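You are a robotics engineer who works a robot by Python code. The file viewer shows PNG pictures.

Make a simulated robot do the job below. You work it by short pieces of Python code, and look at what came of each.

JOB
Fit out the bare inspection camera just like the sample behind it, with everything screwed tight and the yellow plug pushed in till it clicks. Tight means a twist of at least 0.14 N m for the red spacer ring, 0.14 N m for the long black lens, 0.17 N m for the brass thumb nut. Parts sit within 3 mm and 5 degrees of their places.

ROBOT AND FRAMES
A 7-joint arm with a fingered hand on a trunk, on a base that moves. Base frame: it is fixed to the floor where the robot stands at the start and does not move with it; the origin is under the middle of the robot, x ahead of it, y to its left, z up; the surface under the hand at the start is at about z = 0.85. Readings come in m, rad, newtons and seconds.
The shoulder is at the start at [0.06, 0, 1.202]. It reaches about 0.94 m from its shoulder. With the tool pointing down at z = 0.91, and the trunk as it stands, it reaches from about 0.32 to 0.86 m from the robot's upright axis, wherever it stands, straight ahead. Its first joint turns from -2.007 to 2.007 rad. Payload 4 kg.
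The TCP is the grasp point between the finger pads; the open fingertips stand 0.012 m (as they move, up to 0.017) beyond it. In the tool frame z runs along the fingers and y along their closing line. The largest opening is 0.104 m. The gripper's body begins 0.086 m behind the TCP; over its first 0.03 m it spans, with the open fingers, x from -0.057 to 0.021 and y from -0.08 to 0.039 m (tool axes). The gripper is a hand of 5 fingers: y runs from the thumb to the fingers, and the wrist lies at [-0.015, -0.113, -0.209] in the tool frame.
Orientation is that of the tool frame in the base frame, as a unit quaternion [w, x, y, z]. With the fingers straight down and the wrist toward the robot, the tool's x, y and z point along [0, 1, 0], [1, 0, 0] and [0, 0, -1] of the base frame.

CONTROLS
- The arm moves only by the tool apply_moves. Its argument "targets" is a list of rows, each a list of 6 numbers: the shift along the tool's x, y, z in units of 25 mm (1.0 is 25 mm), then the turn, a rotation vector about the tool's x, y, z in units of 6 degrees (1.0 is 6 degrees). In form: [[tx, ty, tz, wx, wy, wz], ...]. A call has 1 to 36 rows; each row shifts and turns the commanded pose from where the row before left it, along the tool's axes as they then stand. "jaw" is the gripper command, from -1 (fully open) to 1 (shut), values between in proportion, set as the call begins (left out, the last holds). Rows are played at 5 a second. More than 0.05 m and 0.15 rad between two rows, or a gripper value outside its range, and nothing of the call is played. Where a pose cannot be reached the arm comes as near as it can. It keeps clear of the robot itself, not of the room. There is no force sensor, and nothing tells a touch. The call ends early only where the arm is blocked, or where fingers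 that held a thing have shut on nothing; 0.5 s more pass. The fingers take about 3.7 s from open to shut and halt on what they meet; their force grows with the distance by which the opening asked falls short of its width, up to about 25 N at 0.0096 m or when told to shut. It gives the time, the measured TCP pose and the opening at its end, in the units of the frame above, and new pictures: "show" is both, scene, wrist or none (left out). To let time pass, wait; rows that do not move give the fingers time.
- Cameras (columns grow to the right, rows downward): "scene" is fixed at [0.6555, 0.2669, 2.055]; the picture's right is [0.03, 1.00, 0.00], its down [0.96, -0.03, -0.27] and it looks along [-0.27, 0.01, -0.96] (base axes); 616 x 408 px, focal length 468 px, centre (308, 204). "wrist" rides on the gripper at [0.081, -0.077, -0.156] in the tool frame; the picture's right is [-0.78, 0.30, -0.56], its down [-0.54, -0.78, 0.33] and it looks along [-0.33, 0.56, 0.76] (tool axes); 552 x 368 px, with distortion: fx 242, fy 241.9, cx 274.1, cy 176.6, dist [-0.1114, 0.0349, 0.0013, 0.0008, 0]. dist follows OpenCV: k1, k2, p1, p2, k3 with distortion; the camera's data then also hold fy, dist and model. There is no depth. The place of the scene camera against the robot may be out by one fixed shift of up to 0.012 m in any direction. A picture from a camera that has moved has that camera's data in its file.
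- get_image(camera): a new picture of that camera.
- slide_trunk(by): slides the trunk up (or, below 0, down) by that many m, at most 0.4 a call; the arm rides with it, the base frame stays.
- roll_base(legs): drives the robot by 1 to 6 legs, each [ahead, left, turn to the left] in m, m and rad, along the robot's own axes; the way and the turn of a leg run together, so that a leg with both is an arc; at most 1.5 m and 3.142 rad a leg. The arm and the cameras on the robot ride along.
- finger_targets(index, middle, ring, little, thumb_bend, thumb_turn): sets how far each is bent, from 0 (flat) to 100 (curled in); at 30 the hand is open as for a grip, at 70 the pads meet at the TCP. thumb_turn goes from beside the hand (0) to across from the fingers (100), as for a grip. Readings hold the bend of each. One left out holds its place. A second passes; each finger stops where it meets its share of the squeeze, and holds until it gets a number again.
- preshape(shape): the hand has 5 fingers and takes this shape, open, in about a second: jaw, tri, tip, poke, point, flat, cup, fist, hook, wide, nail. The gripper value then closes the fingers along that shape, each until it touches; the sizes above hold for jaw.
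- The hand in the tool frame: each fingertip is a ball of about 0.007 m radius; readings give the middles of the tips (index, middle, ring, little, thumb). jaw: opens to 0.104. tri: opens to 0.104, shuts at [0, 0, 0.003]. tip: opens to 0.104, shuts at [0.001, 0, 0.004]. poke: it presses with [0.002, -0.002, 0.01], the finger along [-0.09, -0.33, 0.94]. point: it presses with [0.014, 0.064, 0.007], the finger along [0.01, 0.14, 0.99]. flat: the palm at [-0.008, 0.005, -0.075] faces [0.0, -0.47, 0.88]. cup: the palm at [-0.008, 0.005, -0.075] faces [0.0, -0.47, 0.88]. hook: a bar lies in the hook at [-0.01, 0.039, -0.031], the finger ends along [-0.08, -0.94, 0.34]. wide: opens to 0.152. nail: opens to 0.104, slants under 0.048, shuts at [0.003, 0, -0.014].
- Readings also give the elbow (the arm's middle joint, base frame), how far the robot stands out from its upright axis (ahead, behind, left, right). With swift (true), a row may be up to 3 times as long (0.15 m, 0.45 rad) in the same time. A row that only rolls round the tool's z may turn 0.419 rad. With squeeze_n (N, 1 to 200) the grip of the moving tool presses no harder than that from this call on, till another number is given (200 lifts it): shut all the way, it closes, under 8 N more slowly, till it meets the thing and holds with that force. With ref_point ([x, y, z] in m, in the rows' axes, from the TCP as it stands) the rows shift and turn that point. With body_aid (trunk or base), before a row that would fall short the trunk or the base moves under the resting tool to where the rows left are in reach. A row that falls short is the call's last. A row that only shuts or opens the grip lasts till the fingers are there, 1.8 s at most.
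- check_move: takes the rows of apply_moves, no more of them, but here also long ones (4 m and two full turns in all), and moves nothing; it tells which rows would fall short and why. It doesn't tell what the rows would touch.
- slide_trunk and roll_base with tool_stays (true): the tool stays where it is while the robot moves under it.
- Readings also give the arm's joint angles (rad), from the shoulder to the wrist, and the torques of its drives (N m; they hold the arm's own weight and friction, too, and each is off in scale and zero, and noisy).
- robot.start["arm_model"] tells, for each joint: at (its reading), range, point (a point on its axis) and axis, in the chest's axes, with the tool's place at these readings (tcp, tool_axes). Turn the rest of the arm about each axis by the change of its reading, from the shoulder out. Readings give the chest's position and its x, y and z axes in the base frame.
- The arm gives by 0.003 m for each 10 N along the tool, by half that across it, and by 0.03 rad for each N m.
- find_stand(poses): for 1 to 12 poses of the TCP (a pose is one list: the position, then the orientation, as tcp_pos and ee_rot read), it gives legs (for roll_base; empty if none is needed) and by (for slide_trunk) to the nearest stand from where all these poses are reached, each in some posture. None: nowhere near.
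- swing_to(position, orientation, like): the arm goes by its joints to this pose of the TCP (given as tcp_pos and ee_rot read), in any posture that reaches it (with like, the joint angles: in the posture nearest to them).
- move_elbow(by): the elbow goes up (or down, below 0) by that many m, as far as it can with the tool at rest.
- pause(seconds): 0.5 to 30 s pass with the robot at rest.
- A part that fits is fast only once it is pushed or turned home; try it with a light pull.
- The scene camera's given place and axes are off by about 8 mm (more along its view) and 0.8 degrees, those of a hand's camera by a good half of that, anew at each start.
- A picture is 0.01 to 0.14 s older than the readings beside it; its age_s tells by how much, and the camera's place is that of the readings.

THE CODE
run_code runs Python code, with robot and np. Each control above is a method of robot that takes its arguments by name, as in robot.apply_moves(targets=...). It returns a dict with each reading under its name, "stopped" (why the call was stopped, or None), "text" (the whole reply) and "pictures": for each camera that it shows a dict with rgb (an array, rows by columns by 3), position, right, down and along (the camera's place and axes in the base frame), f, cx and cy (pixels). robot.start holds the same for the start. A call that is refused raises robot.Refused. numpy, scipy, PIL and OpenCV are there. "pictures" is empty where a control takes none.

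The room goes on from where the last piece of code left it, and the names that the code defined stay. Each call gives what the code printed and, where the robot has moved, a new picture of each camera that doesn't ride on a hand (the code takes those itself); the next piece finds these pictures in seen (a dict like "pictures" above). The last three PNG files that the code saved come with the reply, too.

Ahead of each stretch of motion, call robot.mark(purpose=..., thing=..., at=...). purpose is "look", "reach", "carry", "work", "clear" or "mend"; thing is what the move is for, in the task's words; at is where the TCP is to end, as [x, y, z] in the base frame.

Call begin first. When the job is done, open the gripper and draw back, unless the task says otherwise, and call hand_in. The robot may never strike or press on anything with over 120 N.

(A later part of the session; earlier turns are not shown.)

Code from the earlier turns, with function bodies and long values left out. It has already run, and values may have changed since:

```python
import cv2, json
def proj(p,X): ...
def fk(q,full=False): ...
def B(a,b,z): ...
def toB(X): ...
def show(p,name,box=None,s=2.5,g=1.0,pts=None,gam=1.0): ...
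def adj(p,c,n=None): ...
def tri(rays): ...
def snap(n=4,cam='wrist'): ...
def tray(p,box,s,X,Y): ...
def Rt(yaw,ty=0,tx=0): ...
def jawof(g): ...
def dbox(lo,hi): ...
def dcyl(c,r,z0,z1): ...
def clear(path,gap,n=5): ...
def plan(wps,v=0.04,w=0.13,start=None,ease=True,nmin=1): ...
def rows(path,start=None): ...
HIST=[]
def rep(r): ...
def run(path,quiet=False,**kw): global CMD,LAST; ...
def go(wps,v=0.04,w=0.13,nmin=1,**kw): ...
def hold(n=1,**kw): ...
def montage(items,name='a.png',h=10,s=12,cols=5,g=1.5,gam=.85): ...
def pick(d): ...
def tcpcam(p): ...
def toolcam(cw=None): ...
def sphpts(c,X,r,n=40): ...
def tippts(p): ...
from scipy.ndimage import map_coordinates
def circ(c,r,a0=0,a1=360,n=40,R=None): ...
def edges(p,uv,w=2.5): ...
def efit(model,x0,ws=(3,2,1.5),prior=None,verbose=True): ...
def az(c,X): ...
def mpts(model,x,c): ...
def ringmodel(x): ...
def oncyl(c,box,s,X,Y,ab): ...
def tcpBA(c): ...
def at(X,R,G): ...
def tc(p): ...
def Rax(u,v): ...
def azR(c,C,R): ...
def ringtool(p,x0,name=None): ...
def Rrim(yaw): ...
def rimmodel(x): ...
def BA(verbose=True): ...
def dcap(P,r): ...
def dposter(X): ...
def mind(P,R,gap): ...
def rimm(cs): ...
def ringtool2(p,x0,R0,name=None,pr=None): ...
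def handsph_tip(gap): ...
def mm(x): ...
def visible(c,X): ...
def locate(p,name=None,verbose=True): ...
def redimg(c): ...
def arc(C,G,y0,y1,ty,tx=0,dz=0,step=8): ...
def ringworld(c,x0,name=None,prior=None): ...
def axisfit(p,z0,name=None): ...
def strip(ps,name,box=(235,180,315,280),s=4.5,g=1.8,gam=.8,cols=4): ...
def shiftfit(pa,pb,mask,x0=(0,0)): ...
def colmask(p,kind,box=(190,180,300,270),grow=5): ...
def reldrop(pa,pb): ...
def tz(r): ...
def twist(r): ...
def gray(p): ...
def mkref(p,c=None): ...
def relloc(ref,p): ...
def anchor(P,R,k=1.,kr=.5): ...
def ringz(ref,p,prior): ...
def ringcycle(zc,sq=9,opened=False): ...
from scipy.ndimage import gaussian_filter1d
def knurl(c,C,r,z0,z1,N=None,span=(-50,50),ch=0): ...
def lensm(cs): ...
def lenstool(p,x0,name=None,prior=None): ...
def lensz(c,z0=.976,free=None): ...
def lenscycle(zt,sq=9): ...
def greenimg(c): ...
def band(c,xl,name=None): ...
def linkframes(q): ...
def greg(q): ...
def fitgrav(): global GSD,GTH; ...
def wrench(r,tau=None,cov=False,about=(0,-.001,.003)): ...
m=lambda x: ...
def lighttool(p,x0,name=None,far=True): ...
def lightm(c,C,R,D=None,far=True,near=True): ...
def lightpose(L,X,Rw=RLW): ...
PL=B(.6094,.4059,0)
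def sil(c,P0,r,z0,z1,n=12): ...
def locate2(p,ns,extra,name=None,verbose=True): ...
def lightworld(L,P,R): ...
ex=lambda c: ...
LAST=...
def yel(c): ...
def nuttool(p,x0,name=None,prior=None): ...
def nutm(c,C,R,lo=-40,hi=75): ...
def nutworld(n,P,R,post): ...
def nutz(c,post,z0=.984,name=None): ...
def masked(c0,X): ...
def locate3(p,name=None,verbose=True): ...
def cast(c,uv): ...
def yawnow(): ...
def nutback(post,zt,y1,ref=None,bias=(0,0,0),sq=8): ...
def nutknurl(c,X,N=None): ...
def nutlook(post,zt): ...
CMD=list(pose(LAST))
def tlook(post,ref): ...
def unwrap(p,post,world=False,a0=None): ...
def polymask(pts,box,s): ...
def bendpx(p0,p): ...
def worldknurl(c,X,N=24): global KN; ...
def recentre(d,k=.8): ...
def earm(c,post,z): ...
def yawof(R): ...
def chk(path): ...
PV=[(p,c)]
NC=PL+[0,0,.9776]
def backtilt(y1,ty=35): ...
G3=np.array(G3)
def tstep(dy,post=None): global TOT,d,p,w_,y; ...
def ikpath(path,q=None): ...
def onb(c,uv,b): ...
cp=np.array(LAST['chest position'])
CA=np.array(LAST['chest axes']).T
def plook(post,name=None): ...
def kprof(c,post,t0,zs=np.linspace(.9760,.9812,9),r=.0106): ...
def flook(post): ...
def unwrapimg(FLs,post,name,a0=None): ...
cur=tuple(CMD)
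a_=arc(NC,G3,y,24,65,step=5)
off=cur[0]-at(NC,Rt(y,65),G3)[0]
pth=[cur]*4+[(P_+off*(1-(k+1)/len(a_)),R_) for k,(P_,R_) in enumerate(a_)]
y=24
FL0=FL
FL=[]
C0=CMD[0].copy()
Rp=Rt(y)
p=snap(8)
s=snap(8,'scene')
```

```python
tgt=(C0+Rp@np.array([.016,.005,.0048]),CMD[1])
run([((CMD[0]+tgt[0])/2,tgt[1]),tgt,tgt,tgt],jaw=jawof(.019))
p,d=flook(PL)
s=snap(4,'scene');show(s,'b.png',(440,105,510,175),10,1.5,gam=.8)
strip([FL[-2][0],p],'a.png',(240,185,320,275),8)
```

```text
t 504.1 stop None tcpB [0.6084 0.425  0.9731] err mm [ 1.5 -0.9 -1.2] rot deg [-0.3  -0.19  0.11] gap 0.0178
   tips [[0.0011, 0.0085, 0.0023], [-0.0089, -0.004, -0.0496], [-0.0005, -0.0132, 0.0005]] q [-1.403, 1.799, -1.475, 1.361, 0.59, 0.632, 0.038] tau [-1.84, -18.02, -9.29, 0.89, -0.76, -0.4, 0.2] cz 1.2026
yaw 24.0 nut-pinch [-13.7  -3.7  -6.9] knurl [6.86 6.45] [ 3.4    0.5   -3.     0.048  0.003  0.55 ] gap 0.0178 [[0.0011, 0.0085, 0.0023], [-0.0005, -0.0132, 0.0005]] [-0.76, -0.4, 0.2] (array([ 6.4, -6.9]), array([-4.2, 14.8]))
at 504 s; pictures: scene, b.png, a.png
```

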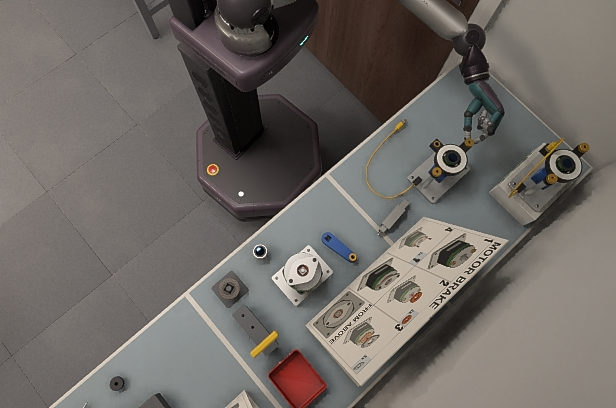

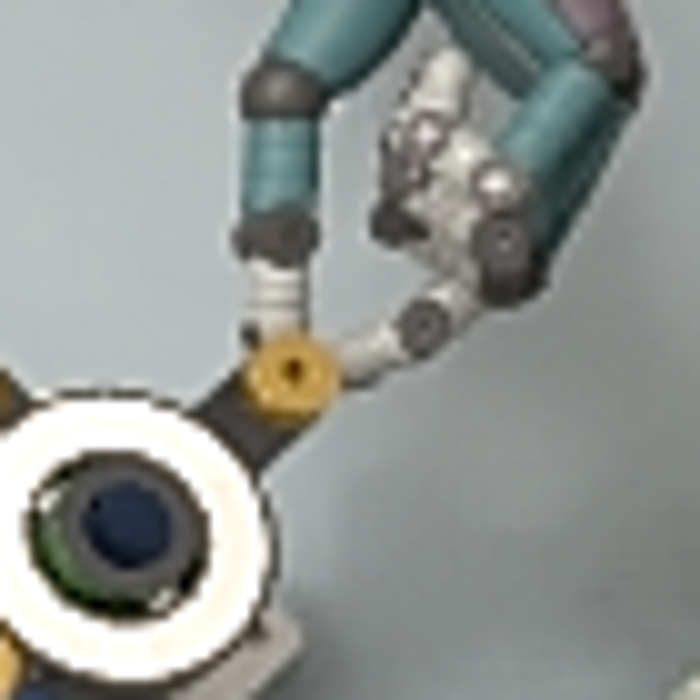

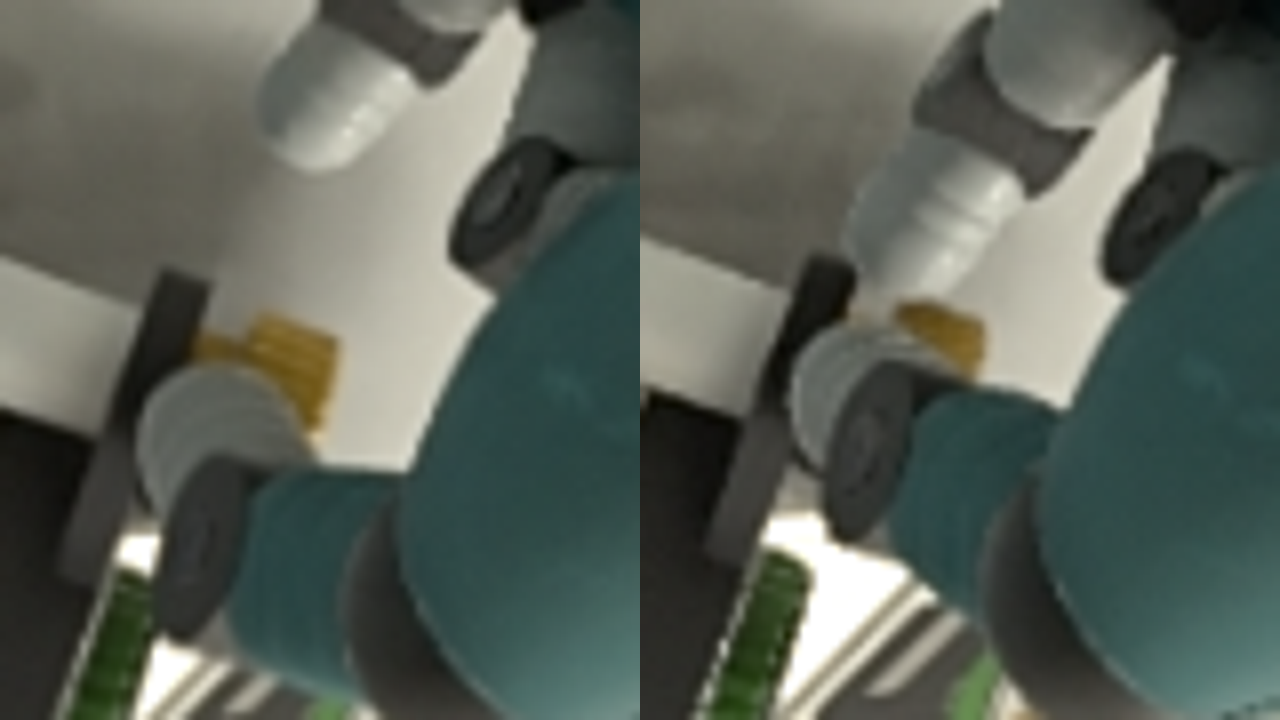

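```python
GT=np.array([-.0005,-.0132,.0005]);T0=CMD[0]+CMD[1]@GT
pth=[at(T0+Rp@np.array([.009,-.005,0])*s,Rt(24,65-22*s),GT) for s in(.25,.5,.75,1)]
print(ikpath(pth).round(2))
run(pth)
p,d=flook(PL)
s=snap(4,'scene');show(s,'b.png',(440,105,510,175),10,1.5,gam=.8)
strip([FL[-2][0],p],'a.png',(240,185,320,275),8)
```

```text
[[-1.4   1.72 -1.43  1.39  0.63  0.59 -0.  ]
 [-1.39  1.64 -1.38  1.43  0.67  0.55 -0.05]
 [-1.37  1.56 -1.33  1.46  0.71  0.5  -0.1 ]
 [-1.35  1.47 -1.27  1.5   0.75  0.45 -0.15]]
t 505.6 stop None tcpB [0.6063 0.4269 0.9725] err mm [ 7.7 -5.2 -2.1] rot deg [-1.21 -0.64  0.36] gap 0.0182
   tips [[-0.0003, 0.0158, 0.0045], [-0.0089, -0.0032, -0.047], [-0.0052, -0.013, 0.0028]] q [-1.347, 1.497, -1.285, 1.494, 0.775, 0.445, -0.169] tau [-8.76, -19.85, -5.9, -3.01, 0.94, 1.06, 0.73] cz 1.2048
yaw 24.2 nut-pinch [-18.8  -4.1  -7.1] knurl [11.82  7.25] [ 14.8   -12.9    -5.9    -0.019   0.018   0.818] gap 0.0182 [[-0.0003, 0.0158, 0.0045], [-0.0052, -0.013, 0.0028]] [0.94, 1.06, 0.73] (array([ 8.6, -5.3]), array([-3.2,  6.1]))
at 506 s; pictures: scene, b.png, a.png
```

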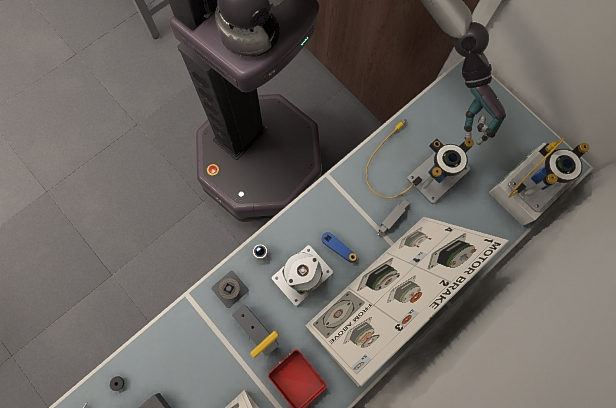

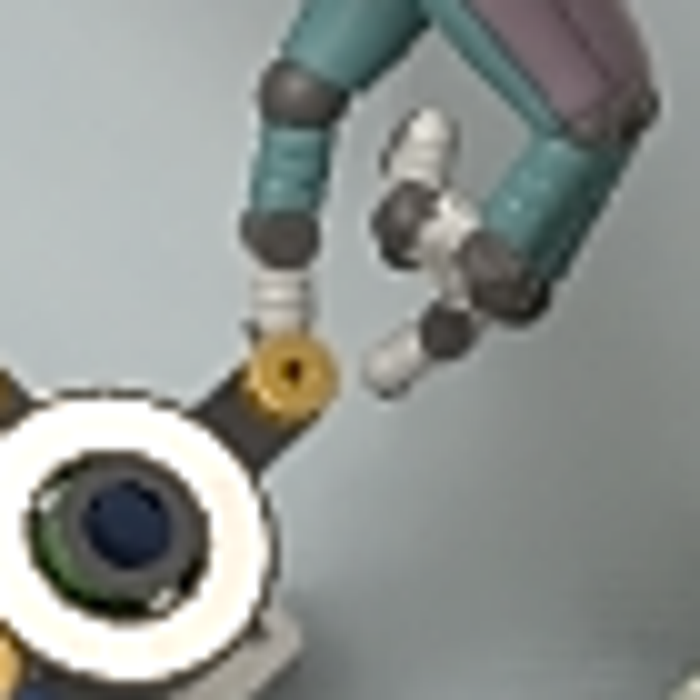

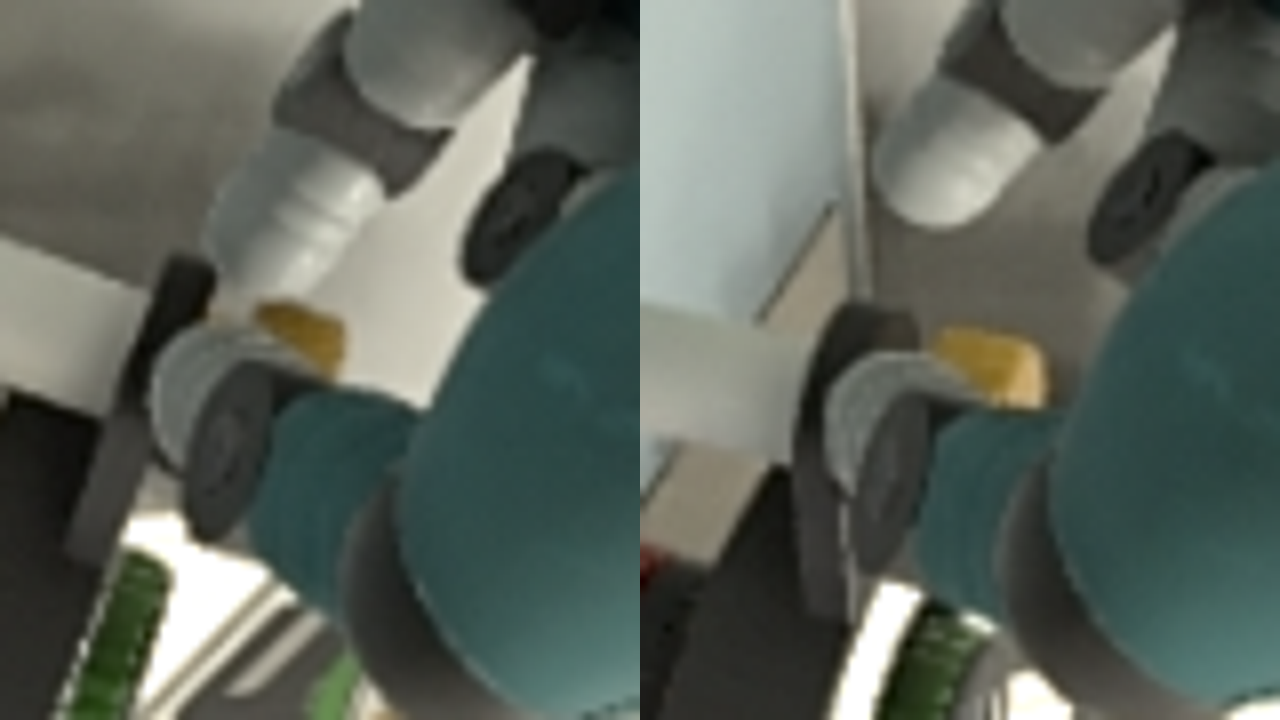

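```python
T1=CMD[0]+CMD[1]@GT
pth=[at(T1+Rp@np.array([.003,-.001,0])*s,Rt(24-15*s,43-28*s),GT) for s in(.2,.4,.6,.8,1)]
print(ikpath(pth).round(2))
run(pth)
p,d=flook(PL)
s=snap(4,'scene');show(s,'b.png',(440,105,510,175),10,1.5,gam=.8)
strip([FL[-2][0],p],'a.png',(240,185,320,275),8)
```

```text
[[-1.33  1.42 -1.25  1.51  0.82  0.47 -0.16]
 [-1.29  1.37 -1.22  1.51  0.85  0.48 -0.16]
 [-1.26  1.32 -1.19  1.52  0.9   0.49 -0.16]
 [-1.23  1.27 -1.15  1.53  0.94  0.48 -0.16]
 [-1.19  1.22 -1.11  1.55  1.    0.47 -0.16]]
t 507.3 stop None tcpB [0.5989 0.4309 0.9757] err mm [ 1.3 -0.2  0.8] rot deg [-0.54 -0.15  0.2 ] gap 0.0217
   tips [[-0.0004, 0.0173, 0.004], [-0.0089, -0.0032, -0.047], [0.004, -0.0208, 0.0038]] q [-1.182, 1.222, -1.117, 1.538, 0.988, 0.475, -0.162] tau [-0.4, -16.91, -6.47, -3.26, 0.04, -0.8, -0.02] cz 1.203
yaw 9.2 nut-pinch [-25.6   7.1  -6.8] knurl [2.49 4.39] [ 0.2   -0.8   -0.5    0.006  0.018 -0.041] gap 0.0217 [[-0.0004, 0.0173, 0.004], [0.004, -0.0208, 0.0038]] [0.04, -0.8, -0.02] (array([-2.8,  1.2]), array([-16.4,  16. ]))
at 507 s; pictures: scene, b.png, a.png
```

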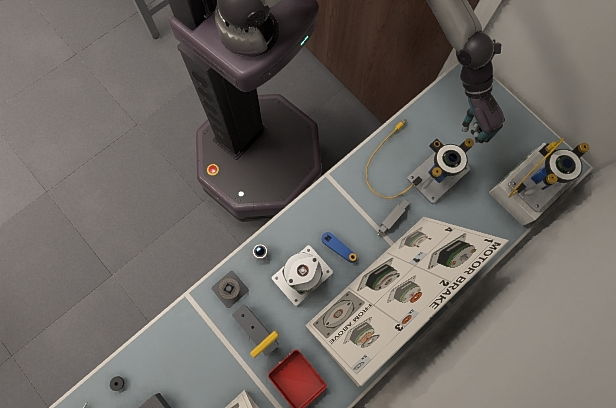

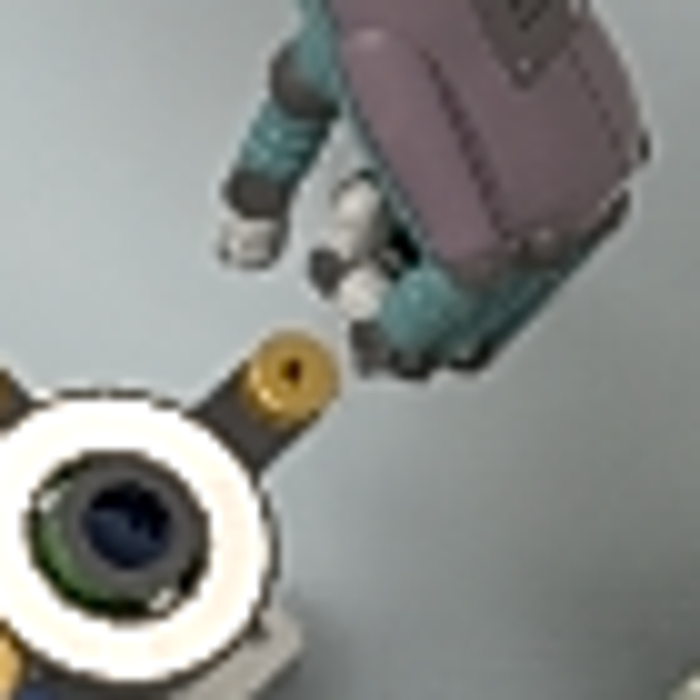

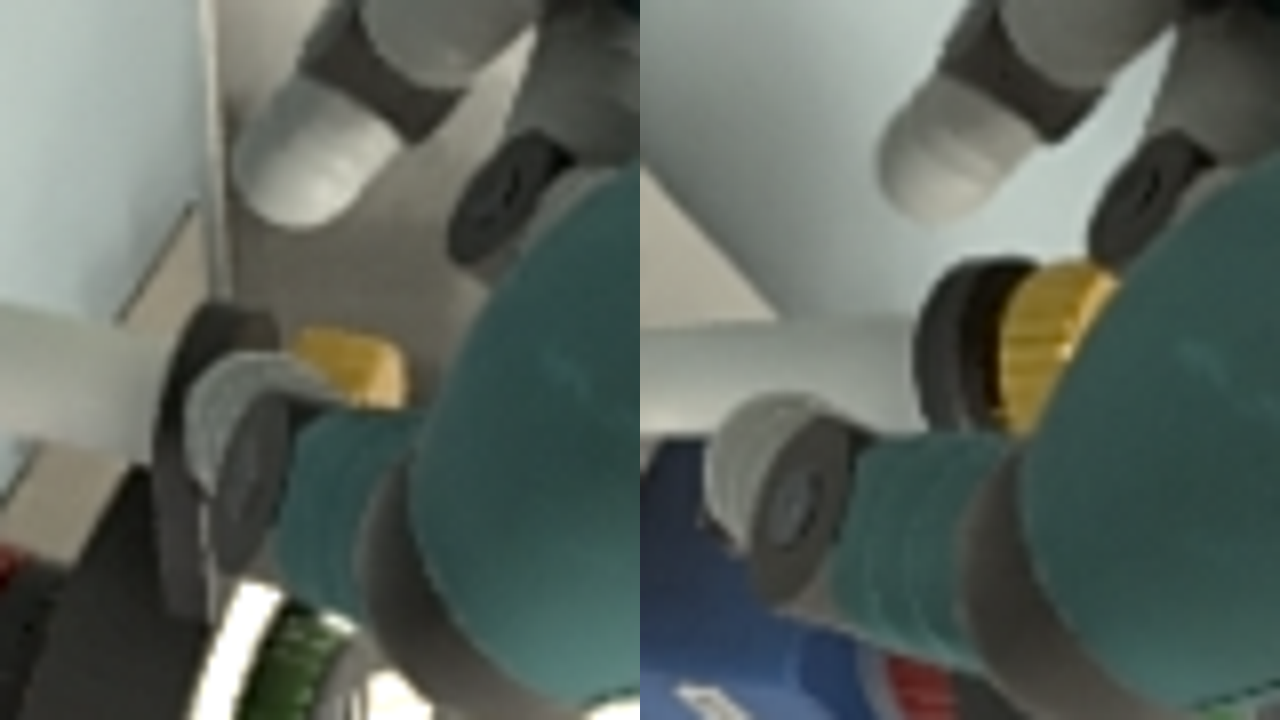

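```python
c,P,R=locate3(p);anchor(P,R,1,.5)
NC=PL+[0,0,.9792];TY=56;y=20
w1=at(NC+Rt(12)@np.array([.027,-.002,-.001]),Rt(12,28),G3);w2=at(NC+Rt(17)@np.array([.02,0,-.001]),Rt(17,47),G3)
pth=plan([w1,w2,at(NC,Rt(y,TY),G3)],v=.006,w=.1);clear(pth,.033,3);print(ikpath(pth+arc(NC,G3,y,-8,TY))[[0,len(pth)//2,len(pth)-1,-1]].round(2))
run(pth,jaw=jawof(.033))
FL1=FL;FL=[]
p,d=flook(PL)
unwrapimg([FL0[0],FL0[2],PV[-1]]+FL,PL,'b.png')
show(p,'a.png',(240,185,310,265),11,1.6,gam=.8,pts=np.vstack([tippts(p)]+[proj(FL[-1][1],circ(PL+[0,0,z],.0107,n=40)) for z in(.9828,.9745)]))
```

```text
off cmd mm [1.3 0.1 0.4] [-0.48 -0.11  0.18]
  clear ears (0.0075, 8, [0.0, 0.024, 0.004])
  clear light (0.0111, 9, [0.0, -0.024, 0.004])
  clear studL (0.0135, 9, [0.0, 0.024, 0.004])
[[-1.2   1.26 -1.16  1.51  0.95  0.51 -0.12]
 [-1.33  1.56 -1.38  1.38  0.7   0.65  0.01]
 [-1.36  1.66 -1.41  1.41  0.64  0.61 -0.  ]
 [-1.09  1.72 -1.55  0.9   0.56  1.28  0.37]]
t 509.7 stop None tcpB [0.61   0.4075 0.9816] err mm [ 0.9 -1.4  0.4] rot deg [ 0.29  0.04 -0.1 ] gap 0.0328
   tips [[0.0004, 0.0236, 0.0037], [-0.0089, -0.0032, -0.047], [0.0, -0.0251, 0.0035]] q [-1.36, 1.642, -1.4, 1.415, 0.618, 0.6, 0.003] tau [-1.01, -16.21, -8.18, 0.6, -0.66, -0.52, 0.03] cz 1.2004
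yaw 19.8 nut-pinch [0.2 1.5 1.2] knurl [11.68  0.73] [ 0.1   -1.1   -0.8   -0.075  0.003 -0.124] gap 0.0328 [[0.0004, 0.0236, 0.0037], [0.0, -0.0251, 0.0035]] [-0.66, -0.52, 0.03] (array([0., 0.]), array([0., 0.]))
at 510 s; pictures: scene, b.png, a.png
```

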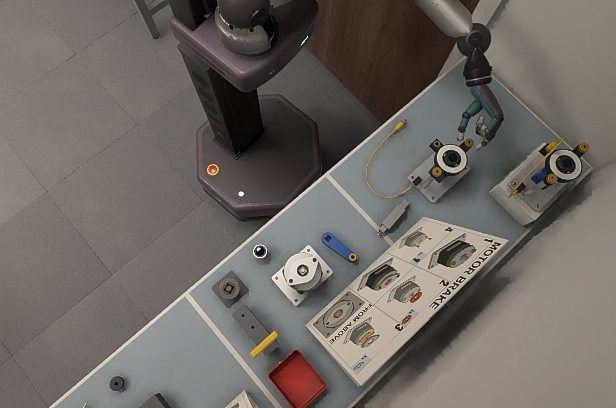

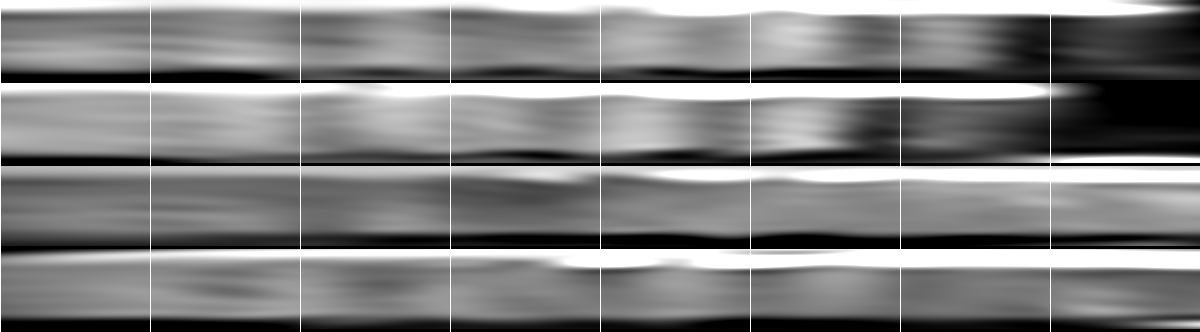

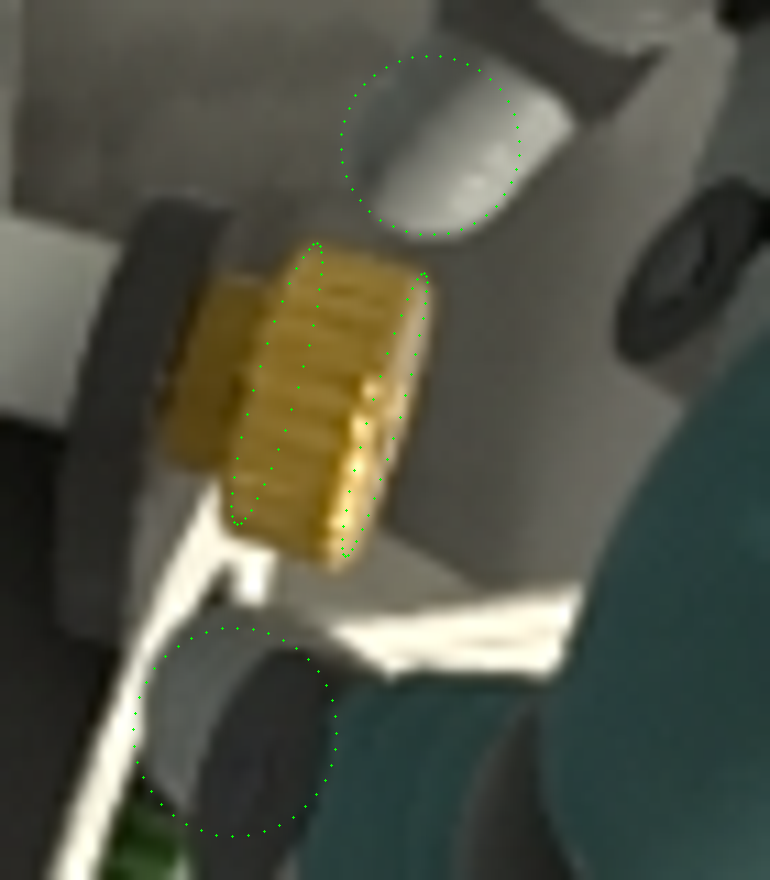

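```python
robot.mark(purpose='work',thing='brass thumb nut',at=[float(v) for v in NC])
CMD[0]=CMD[0]-Rt(y)@np.array([-.0004,.001,.0005])
run([at(NC,Rt(y,TY),G3)]*10,jaw=1,squeeze_n=200,quiet=True)
FL=[]
p,d=flook(PL);print(LAST['bend'])
unwrapimg([FL0[0],FL0[2]]+FL,PL,'b.png')
strip([FL0[0][0],FL0[4][0],p],'a.png',(240,170,320,275),6)
s=snap(4,'scene');show(s,'c.png',(440,105,510,175),10,1.5,gam=.8)
```

```text
yaw 19.8 nut-pinch [1.5 0.9 0.4] knurl [13.85  3.06] [ 1.2    1.1   -0.7    0.053  0.004  0.08 ] gap 0.0137 [[0.0011, 0.0128, 0.0042], [0.0001, -0.0167, 0.0032]] [-0.5, -0.79, 0.08] (array([0., 0.]), array([0., 0.]))
[65.0, 100.0, 100.0, 100.0, 62.0, 100.0]
at 512 s; pictures: scene, b.png, a.png, c.png
```

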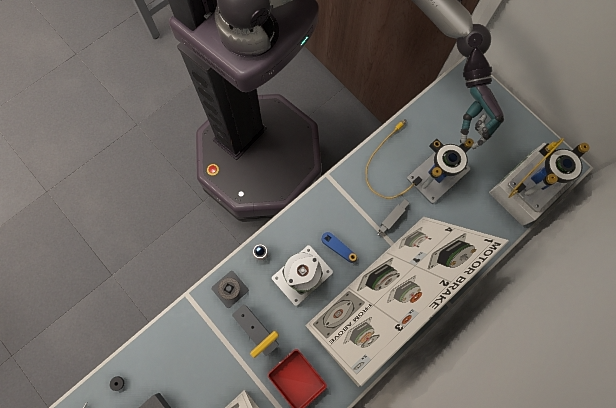

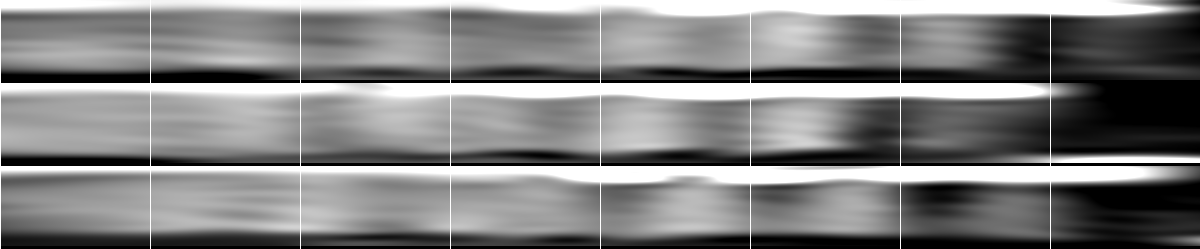

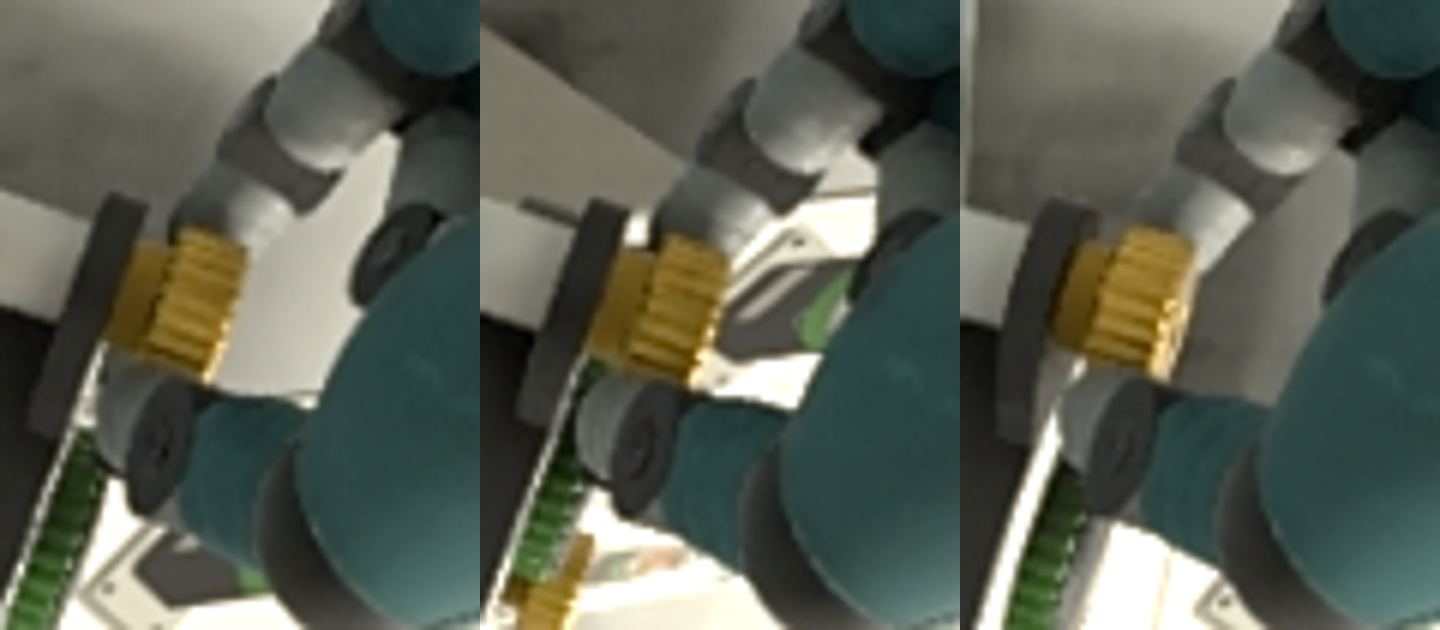

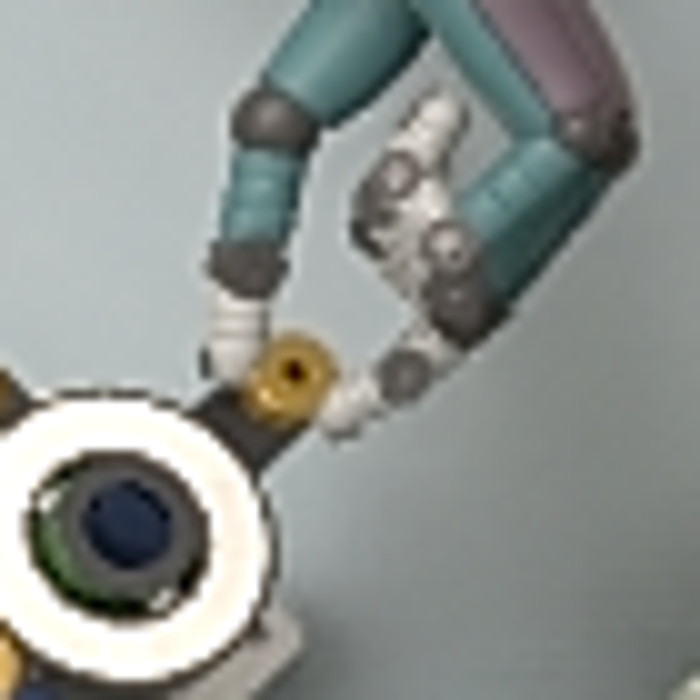

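```python
for k in range(4):
    run(arc(NC,G3,y,y-5,TY,step=5),quiet=True);y-=5
    p,d=flook(PL)
    if LAST['stopped'] or not(-.001<d[0]<.0035) or abs(twist(LAST))>.004: break
strip([l[0] for l in FL[-3:]],'a.png',(240,185,310,265),6)
unwrapimg([FL0[0],FL0[2]]+FL,PL,'b.png')
```

```text
yaw 14.8 nut-pinch [1.6 0.7 0.4] knurl [12.67  2.82] [ 1.7    1.1   -1.8    0.048 -0.006  0.308] gap 0.0135 [[0.0011, 0.0128, 0.0042], [0.0001, -0.0167, 0.0032]] [-0.76, -0.59, 0.17] (array([0.1, 0.7]), array([0.2, 0.3]))
yaw 9.7 nut-pinch [1.3 0.8 0.3] knurl [13.26  1.55] [ 1.5   -0.8   -1.     0.119  0.006  0.163] gap 0.0131 [[0.0011, 0.0128, 0.0042], [-0.0007, -0.0167, 0.0033]] [-0.71, -0.13, 0.04] (array([0.5, 1.2]), array([0.3, 0.4]))
yaw 5.2 nut-pinch [0.9 0.3 0.1] knurl [5.05 1.52] [ 2.1    0.5   -0.7    0.071 -0.007  0.367] gap 0.0128 [[0.0007, 0.0119, 0.0042], [-0.0007, -0.0167, 0.0033]] [-0.77, -0.23, 0.21] (array([0.7, 0.6]), array([0.3, 0.8]))
yaw 0.2 nut-pinch [0.8 0.3 0. ] knurl [1.36 0.91] [ 3.5    1.2   -0.1    0.075 -0.007  0.285] gap 0.0127 [[0.0007, 0.0119, 0.0042], [-0.0007, -0.0167, 0.0033]] [-0.67, -0.55, 0.24] (array([0.2, 1. ]), array([0.4, 0.8]))
at 515 s; pictures: scene, a.png, b.png
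```

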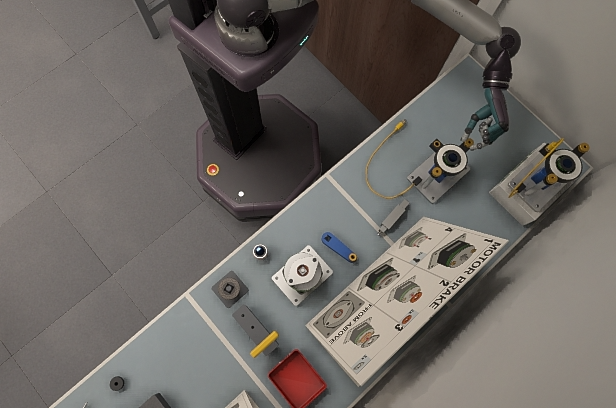

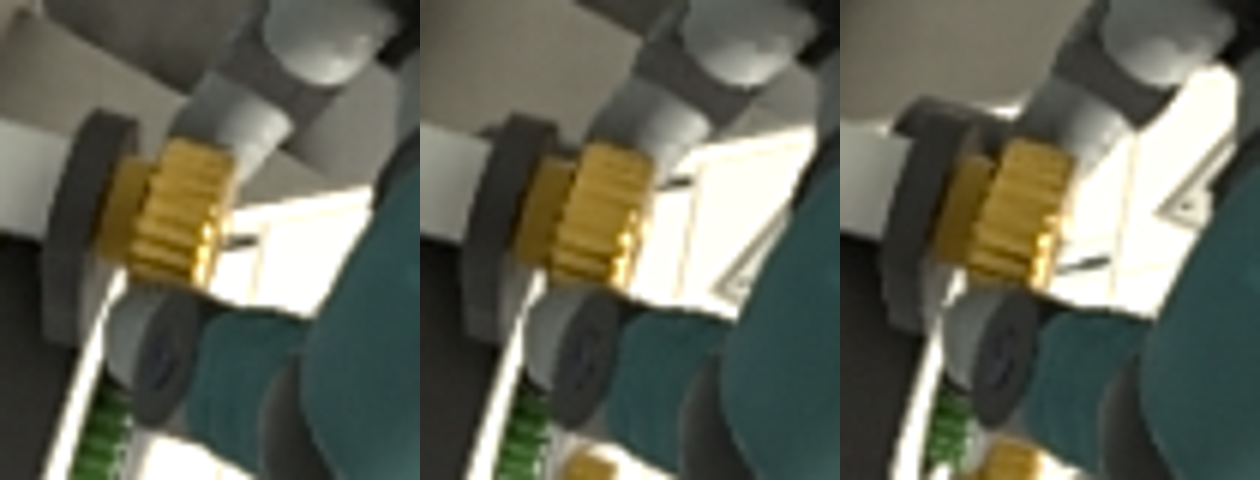

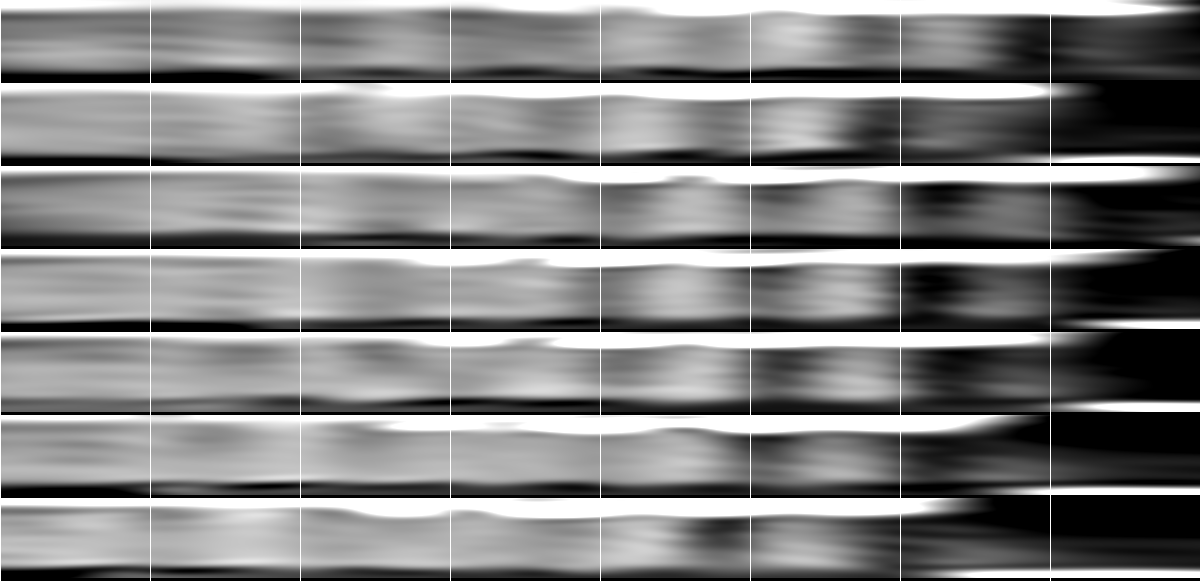

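```python
clear(arc(NC,G3,0,-25,TY),.014,9)
Q=ikpath(arc(NC,G3,0,-25,TY));pts=fk(Q[-1],True)[2];print(Q[-1].round(2),toB(cp+pts[[3,5,6]]@CA.T).round(3).tolist())
for k in range(3):
    w_=wrench(LAST);recentre(np.array([-.0002*(w_[0]-1.5),0,0]),1)
    run(arc(NC,G3,y,y-5,TY,step=5),quiet=True);y-=5
    p,d=flook(PL)
    if LAST['stopped'] or not(0<d[0]<.0035) or abs(twist(LAST))>.004: break
strip([l[0] for l in FL[-3:]],'a.png',(240,185,310,265),6)
unwrapimg([FL0[0]]+FL[2:],PL,'b.png')
```

```text
clear ears (0.004, 4, [0.0, 0.014, 0.004])
  clear studL (0.0042, 0, [0.0, 0.014, 0.004])
  clear light (0.0101, 4, [0.0, 0.014, 0.004])
  clear postL (0.0123, 0, [0.0, 0.014, 0.004])
  clear lens (0.0285, 4, [0.0, 0.014, 0.004])
  clear sock (0.0469, 0, [0.0, -0.014, 0.004])
  clear wall (0.0595, 4, [-0.015, -0.113, -0.209])
  clear body (0.0679, 4, [0.0, 0.014, 0.004])
  clear ssock (0.0697, 4, [0.012, 0.025, -0.075])
[-0.83  1.71 -1.56  0.45  0.54  1.7   0.6 ] [[0.277, 0.436, 1.154], [0.579, 0.607, 1.109], [0.597, 0.547, 1.077]]
yaw -5.0 nut-pinch [ 1.7 -0.  -0.1] knurl [14.81  4.1 ] [5.    0.5   0.2   0.129 0.002 0.336] gap 0.0128 [[0.001, 0.0125, 0.0029], [-0.0007, -0.0167, 0.0033]] [-0.38, -0.49, 0.26] (array([0.3, 1.2]), array([0.7, 1.1]))
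yaw -9.9 nut-pinch [ 0.  -0.1  0.3] knurl [7.49 1.92] [ 3.6    0.    -0.3    0.013 -0.007  0.291] gap 0.0132 [[0.0013, 0.0105, 0.0031], [-0.0006, -0.0178, 0.0029]] [-0.77, -0.24, 0.27] (array([0. , 2.1]), array([0.7, 1.2]))
yaw -15.1 nut-pinch [ 2.3 -0.6 -0.1] knurl [4.98 1.38] [ 6.     2.1    0.3    0.051 -0.003  0.279] gap 0.0132 [[0.0013, 0.0105, 0.0031], [-0.0006, -0.0172, 0.0026]] [-0.69, -0.94, 0.35] (array([-0.2,  0.8]), array([0.6, 1.3]))
at 518 s; pictures: scene, a.png, b.png
```

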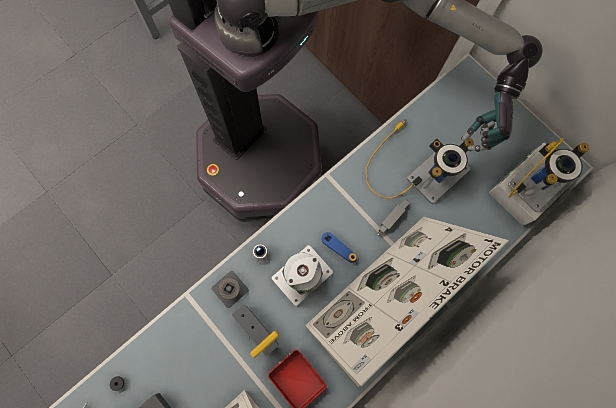

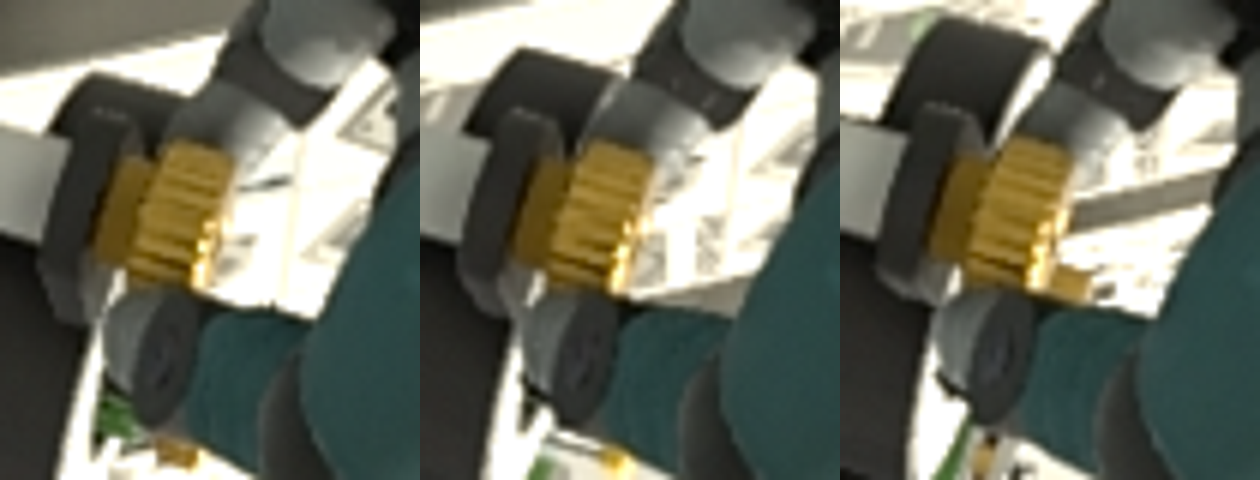

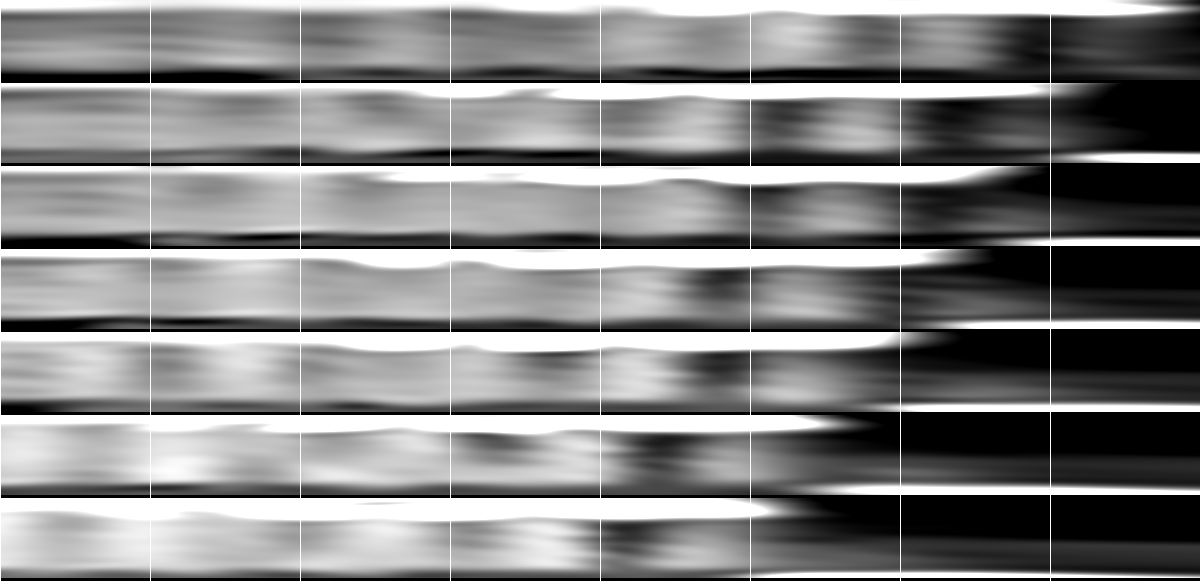

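```python
for k in range(2):
    w_=wrench(LAST);recentre(np.array([-.0002*(w_[0]-3),0,0]),1)
    run(arc(NC,G3,y,y-5,TY,step=5),quiet=True);y-=5
    p,d=flook(PL)
    if LAST['stopped'] or not(0<d[0]<.0038) or abs(twist(LAST))>.004: break
strip([l[0] for l in FL[-3:]],'a.png',(240,185,310,265),6)
unwrapimg(FL[3:],PL,'b.png',a0=az(FL0[0][1],PL)-15)
s=snap(4,'scene');show(s,'c.png',(440,105,510,175),10,1.5,gam=.8)
```

```text
yaw -20.4 nut-pinch [5.1 1.7 0.8] knurl [7.41 2.31] [ 9.6    3.4    1.1    0.046 -0.003  0.357] gap 0.0131 [[0.0013, 0.0105, 0.0031], [-0.0006, -0.0172, 0.0026]] [-0.5, -1.64, 0.53] (array([-0.5,  1.3]), array([0.5, 1.4]))
at 518 s; pictures: scene, a.png, b.png, c.png
```

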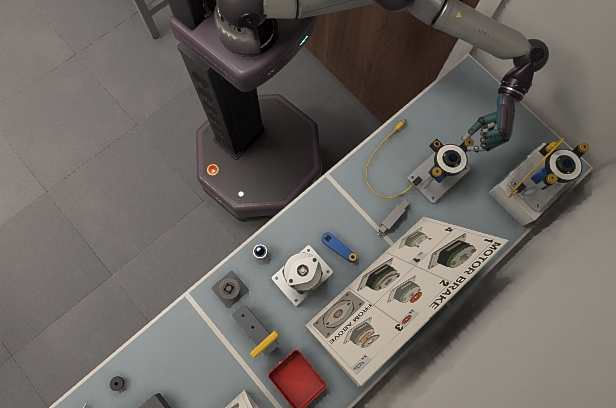

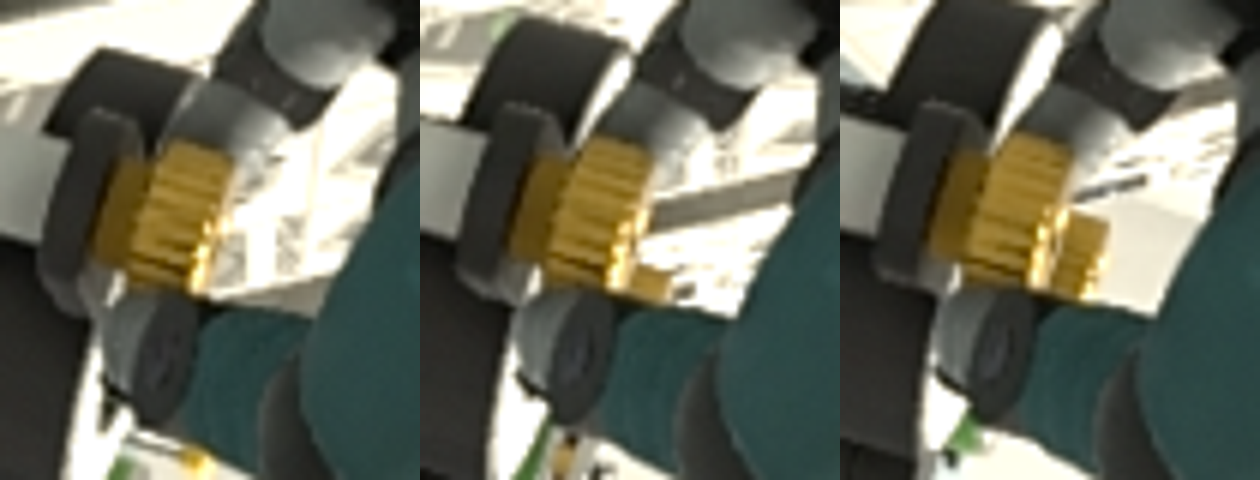

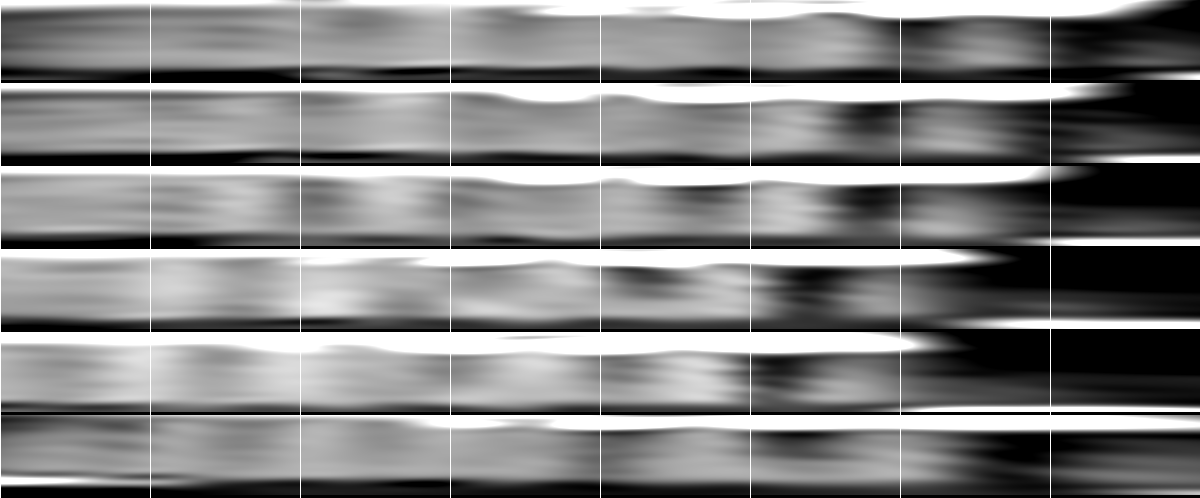

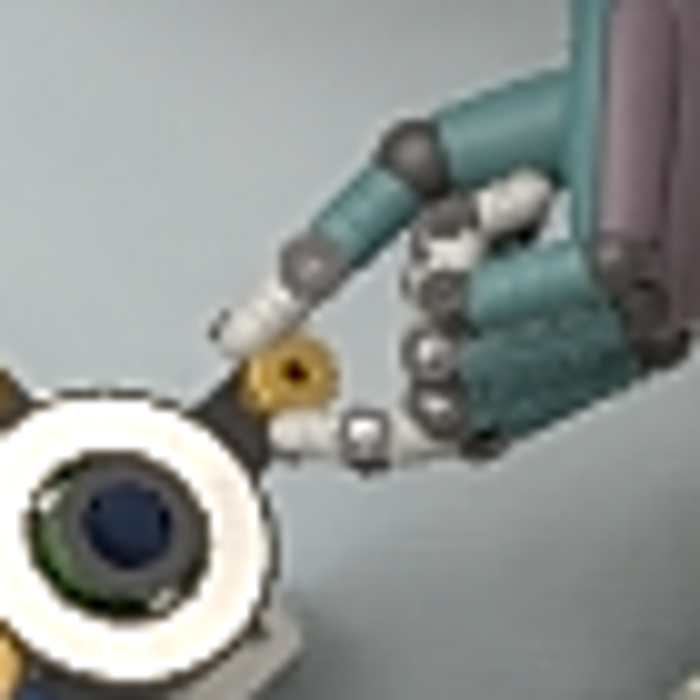

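```python
def nutfix(c,post):
    # shift so that the projected knurl outline matches the brass blob
    im=np.asarray(c['rgb'],float);Y=(im[...,0]-im[...,2])/(im[...,0]+im[...,2]+20)
    a=np.radians(az(c,post));e=B(-np.sin(a),np.cos(a),0);s=np.arange(-16,-5,.1)*1e-3;prof=0
    for z in np.linspace(.977,.9805,8):
        uv=proj(c,post+[0,0,z]+s[:,None]*e);prof=prof+map_coordinates(Y,[uv[:,1],uv[:,0]],order=3)/8
    mid=(prof[:15].mean()+prof[-15:].mean())/2;k=np.argmax(prof>mid)
    return post+e*(s[k]+.0112),s[k]+.0112
def unwrap2(FLs,post,name,a0):
    t=np.arange(a0-70,a0+50,.1);rows_=[]
    for p_,c_,*_ in FLs:
        po,off=nutfix(c_,post);im=[]
        for z in np.linspace(.9845,.9725,60):
            uv=proj(c_,circ(po+[0,0,z],.0108,t[0],t[-1],len(t)));im.append(map_coordinates(np.asarray(p_['rgb'],float)[...,0],[uv[:,1],uv[:,0]],order=3))
        im=np.array(im);I=np.log(im[22:45].mean(0).clip(1));I=I-gaussian_filter1d(I,70);a=az(c_,post);w=np.clip(1-((t-a+10)/42)**2,0,1)
        z=(np.exp(-24j*np.radians(t))*w)@I
        print('az %.0f off %.2f phase %.1f amp %.1f'%(a,off*1e3,(-np.degrees(np.angle(z))/24)%15,abs(z)))
        m=im[20:45].mean();rows_+=[np.clip((im-m)*4+128,0,255),np.zeros((3,len(t)))]
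    I=np.vstack(rows_);I[:,::150]=255;cv2.imwrite(name,I.astype(np.uint8))
unwrap2(FL0[:7]+FL,PL,'b.png',az(FL0[0][1],PL)-15)
for l in FL: print(l[2]['joint angles'],l[2]['joint torques'])
wrench(LAST,cov=True)
```

```text
az 135 off -0.10 phase 9.5 amp 9.9
az 131 off 0.30 phase 7.2 amp 21.3
az 127 off -0.00 phase 9.7 amp 14.6
az 123 off 0.10 phase 8.4 amp 22.6
az 119 off 0.20 phase 8.1 amp 11.1
az 119 off 0.20 phase 7.6 amp 9.9
az 119 off 0.10 phase 8.2 amp 13.3
az 133 off 0.50 phase 12.0 amp 17.2
az 128 off 0.20 phase 12.3 amp 19.4
az 123 off 0.50 phase 11.7 amp 18.7
az 119 off 0.50 phase 10.4 amp 6.0
az 113 off -0.00 phase 8.7 amp 5.4
az 108 off -0.00 phase 12.6 amp 3.8
az 103 off -0.50 phase 8.7 amp 5.9
az 98 off -0.70 phase 4.3 amp 1.0
az 94 off 2.30 phase 1.0 amp 6.1
[-1.356, 1.646, -1.398, 1.414, 0.618, 0.6, 0.003] [-0.92, -16.89, -8.41, -0.48, -0.5, -0.79, 0.08]
[-1.326, 1.677, -1.438, 1.335, 0.595, 0.726, 0.086] [-0.94, -17.22, -8.86, -0.28, -0.76, -0.59, 0.17]
[-1.288, 1.714, -1.485, 1.25, 0.609, 0.857, 0.143] [-1.02, -17.59, -7.99, 0.39, -0.71, -0.13, 0.04]
[-1.244, 1.723, -1.506, 1.166, 0.592, 0.965, 0.206] [-0.95, -18.06, -7.77, -0.02, -0.77, -0.23, 0.21]
[-1.192, 1.723, -1.52, 1.075, 0.572, 1.08, 0.267] [-1.43, -19.39, -7.08, -0.85, -0.67, -0.55, 0.24]
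[-1.134, 1.723, -1.532, 0.976, 0.553, 1.197, 0.337] [-2.19, -19.57, -6.93, -1.32, -0.38, -0.49, 0.26]
[-1.072, 1.717, -1.538, 0.874, 0.541, 1.311, 0.394] [-1.71, -19.91, -6.45, -0.8, -0.77, -0.24, 0.27]
[-1.004, 1.716, -1.541, 0.759, 0.527, 1.431, 0.456] [-1.84, -21.5, -5.74, -1.66, -0.69, -0.94, 0.35]
[-0.929, 1.71, -1.541, 0.637, 0.52, 1.55, 0.525] [-2.34, -22.53, -5.03, -2.74, -0.5, -1.64, 0.53]
sd [0.5619 0.5399 0.406  0.0899 0.0396 0.1294]
at 518 s; pictures: b.png
```

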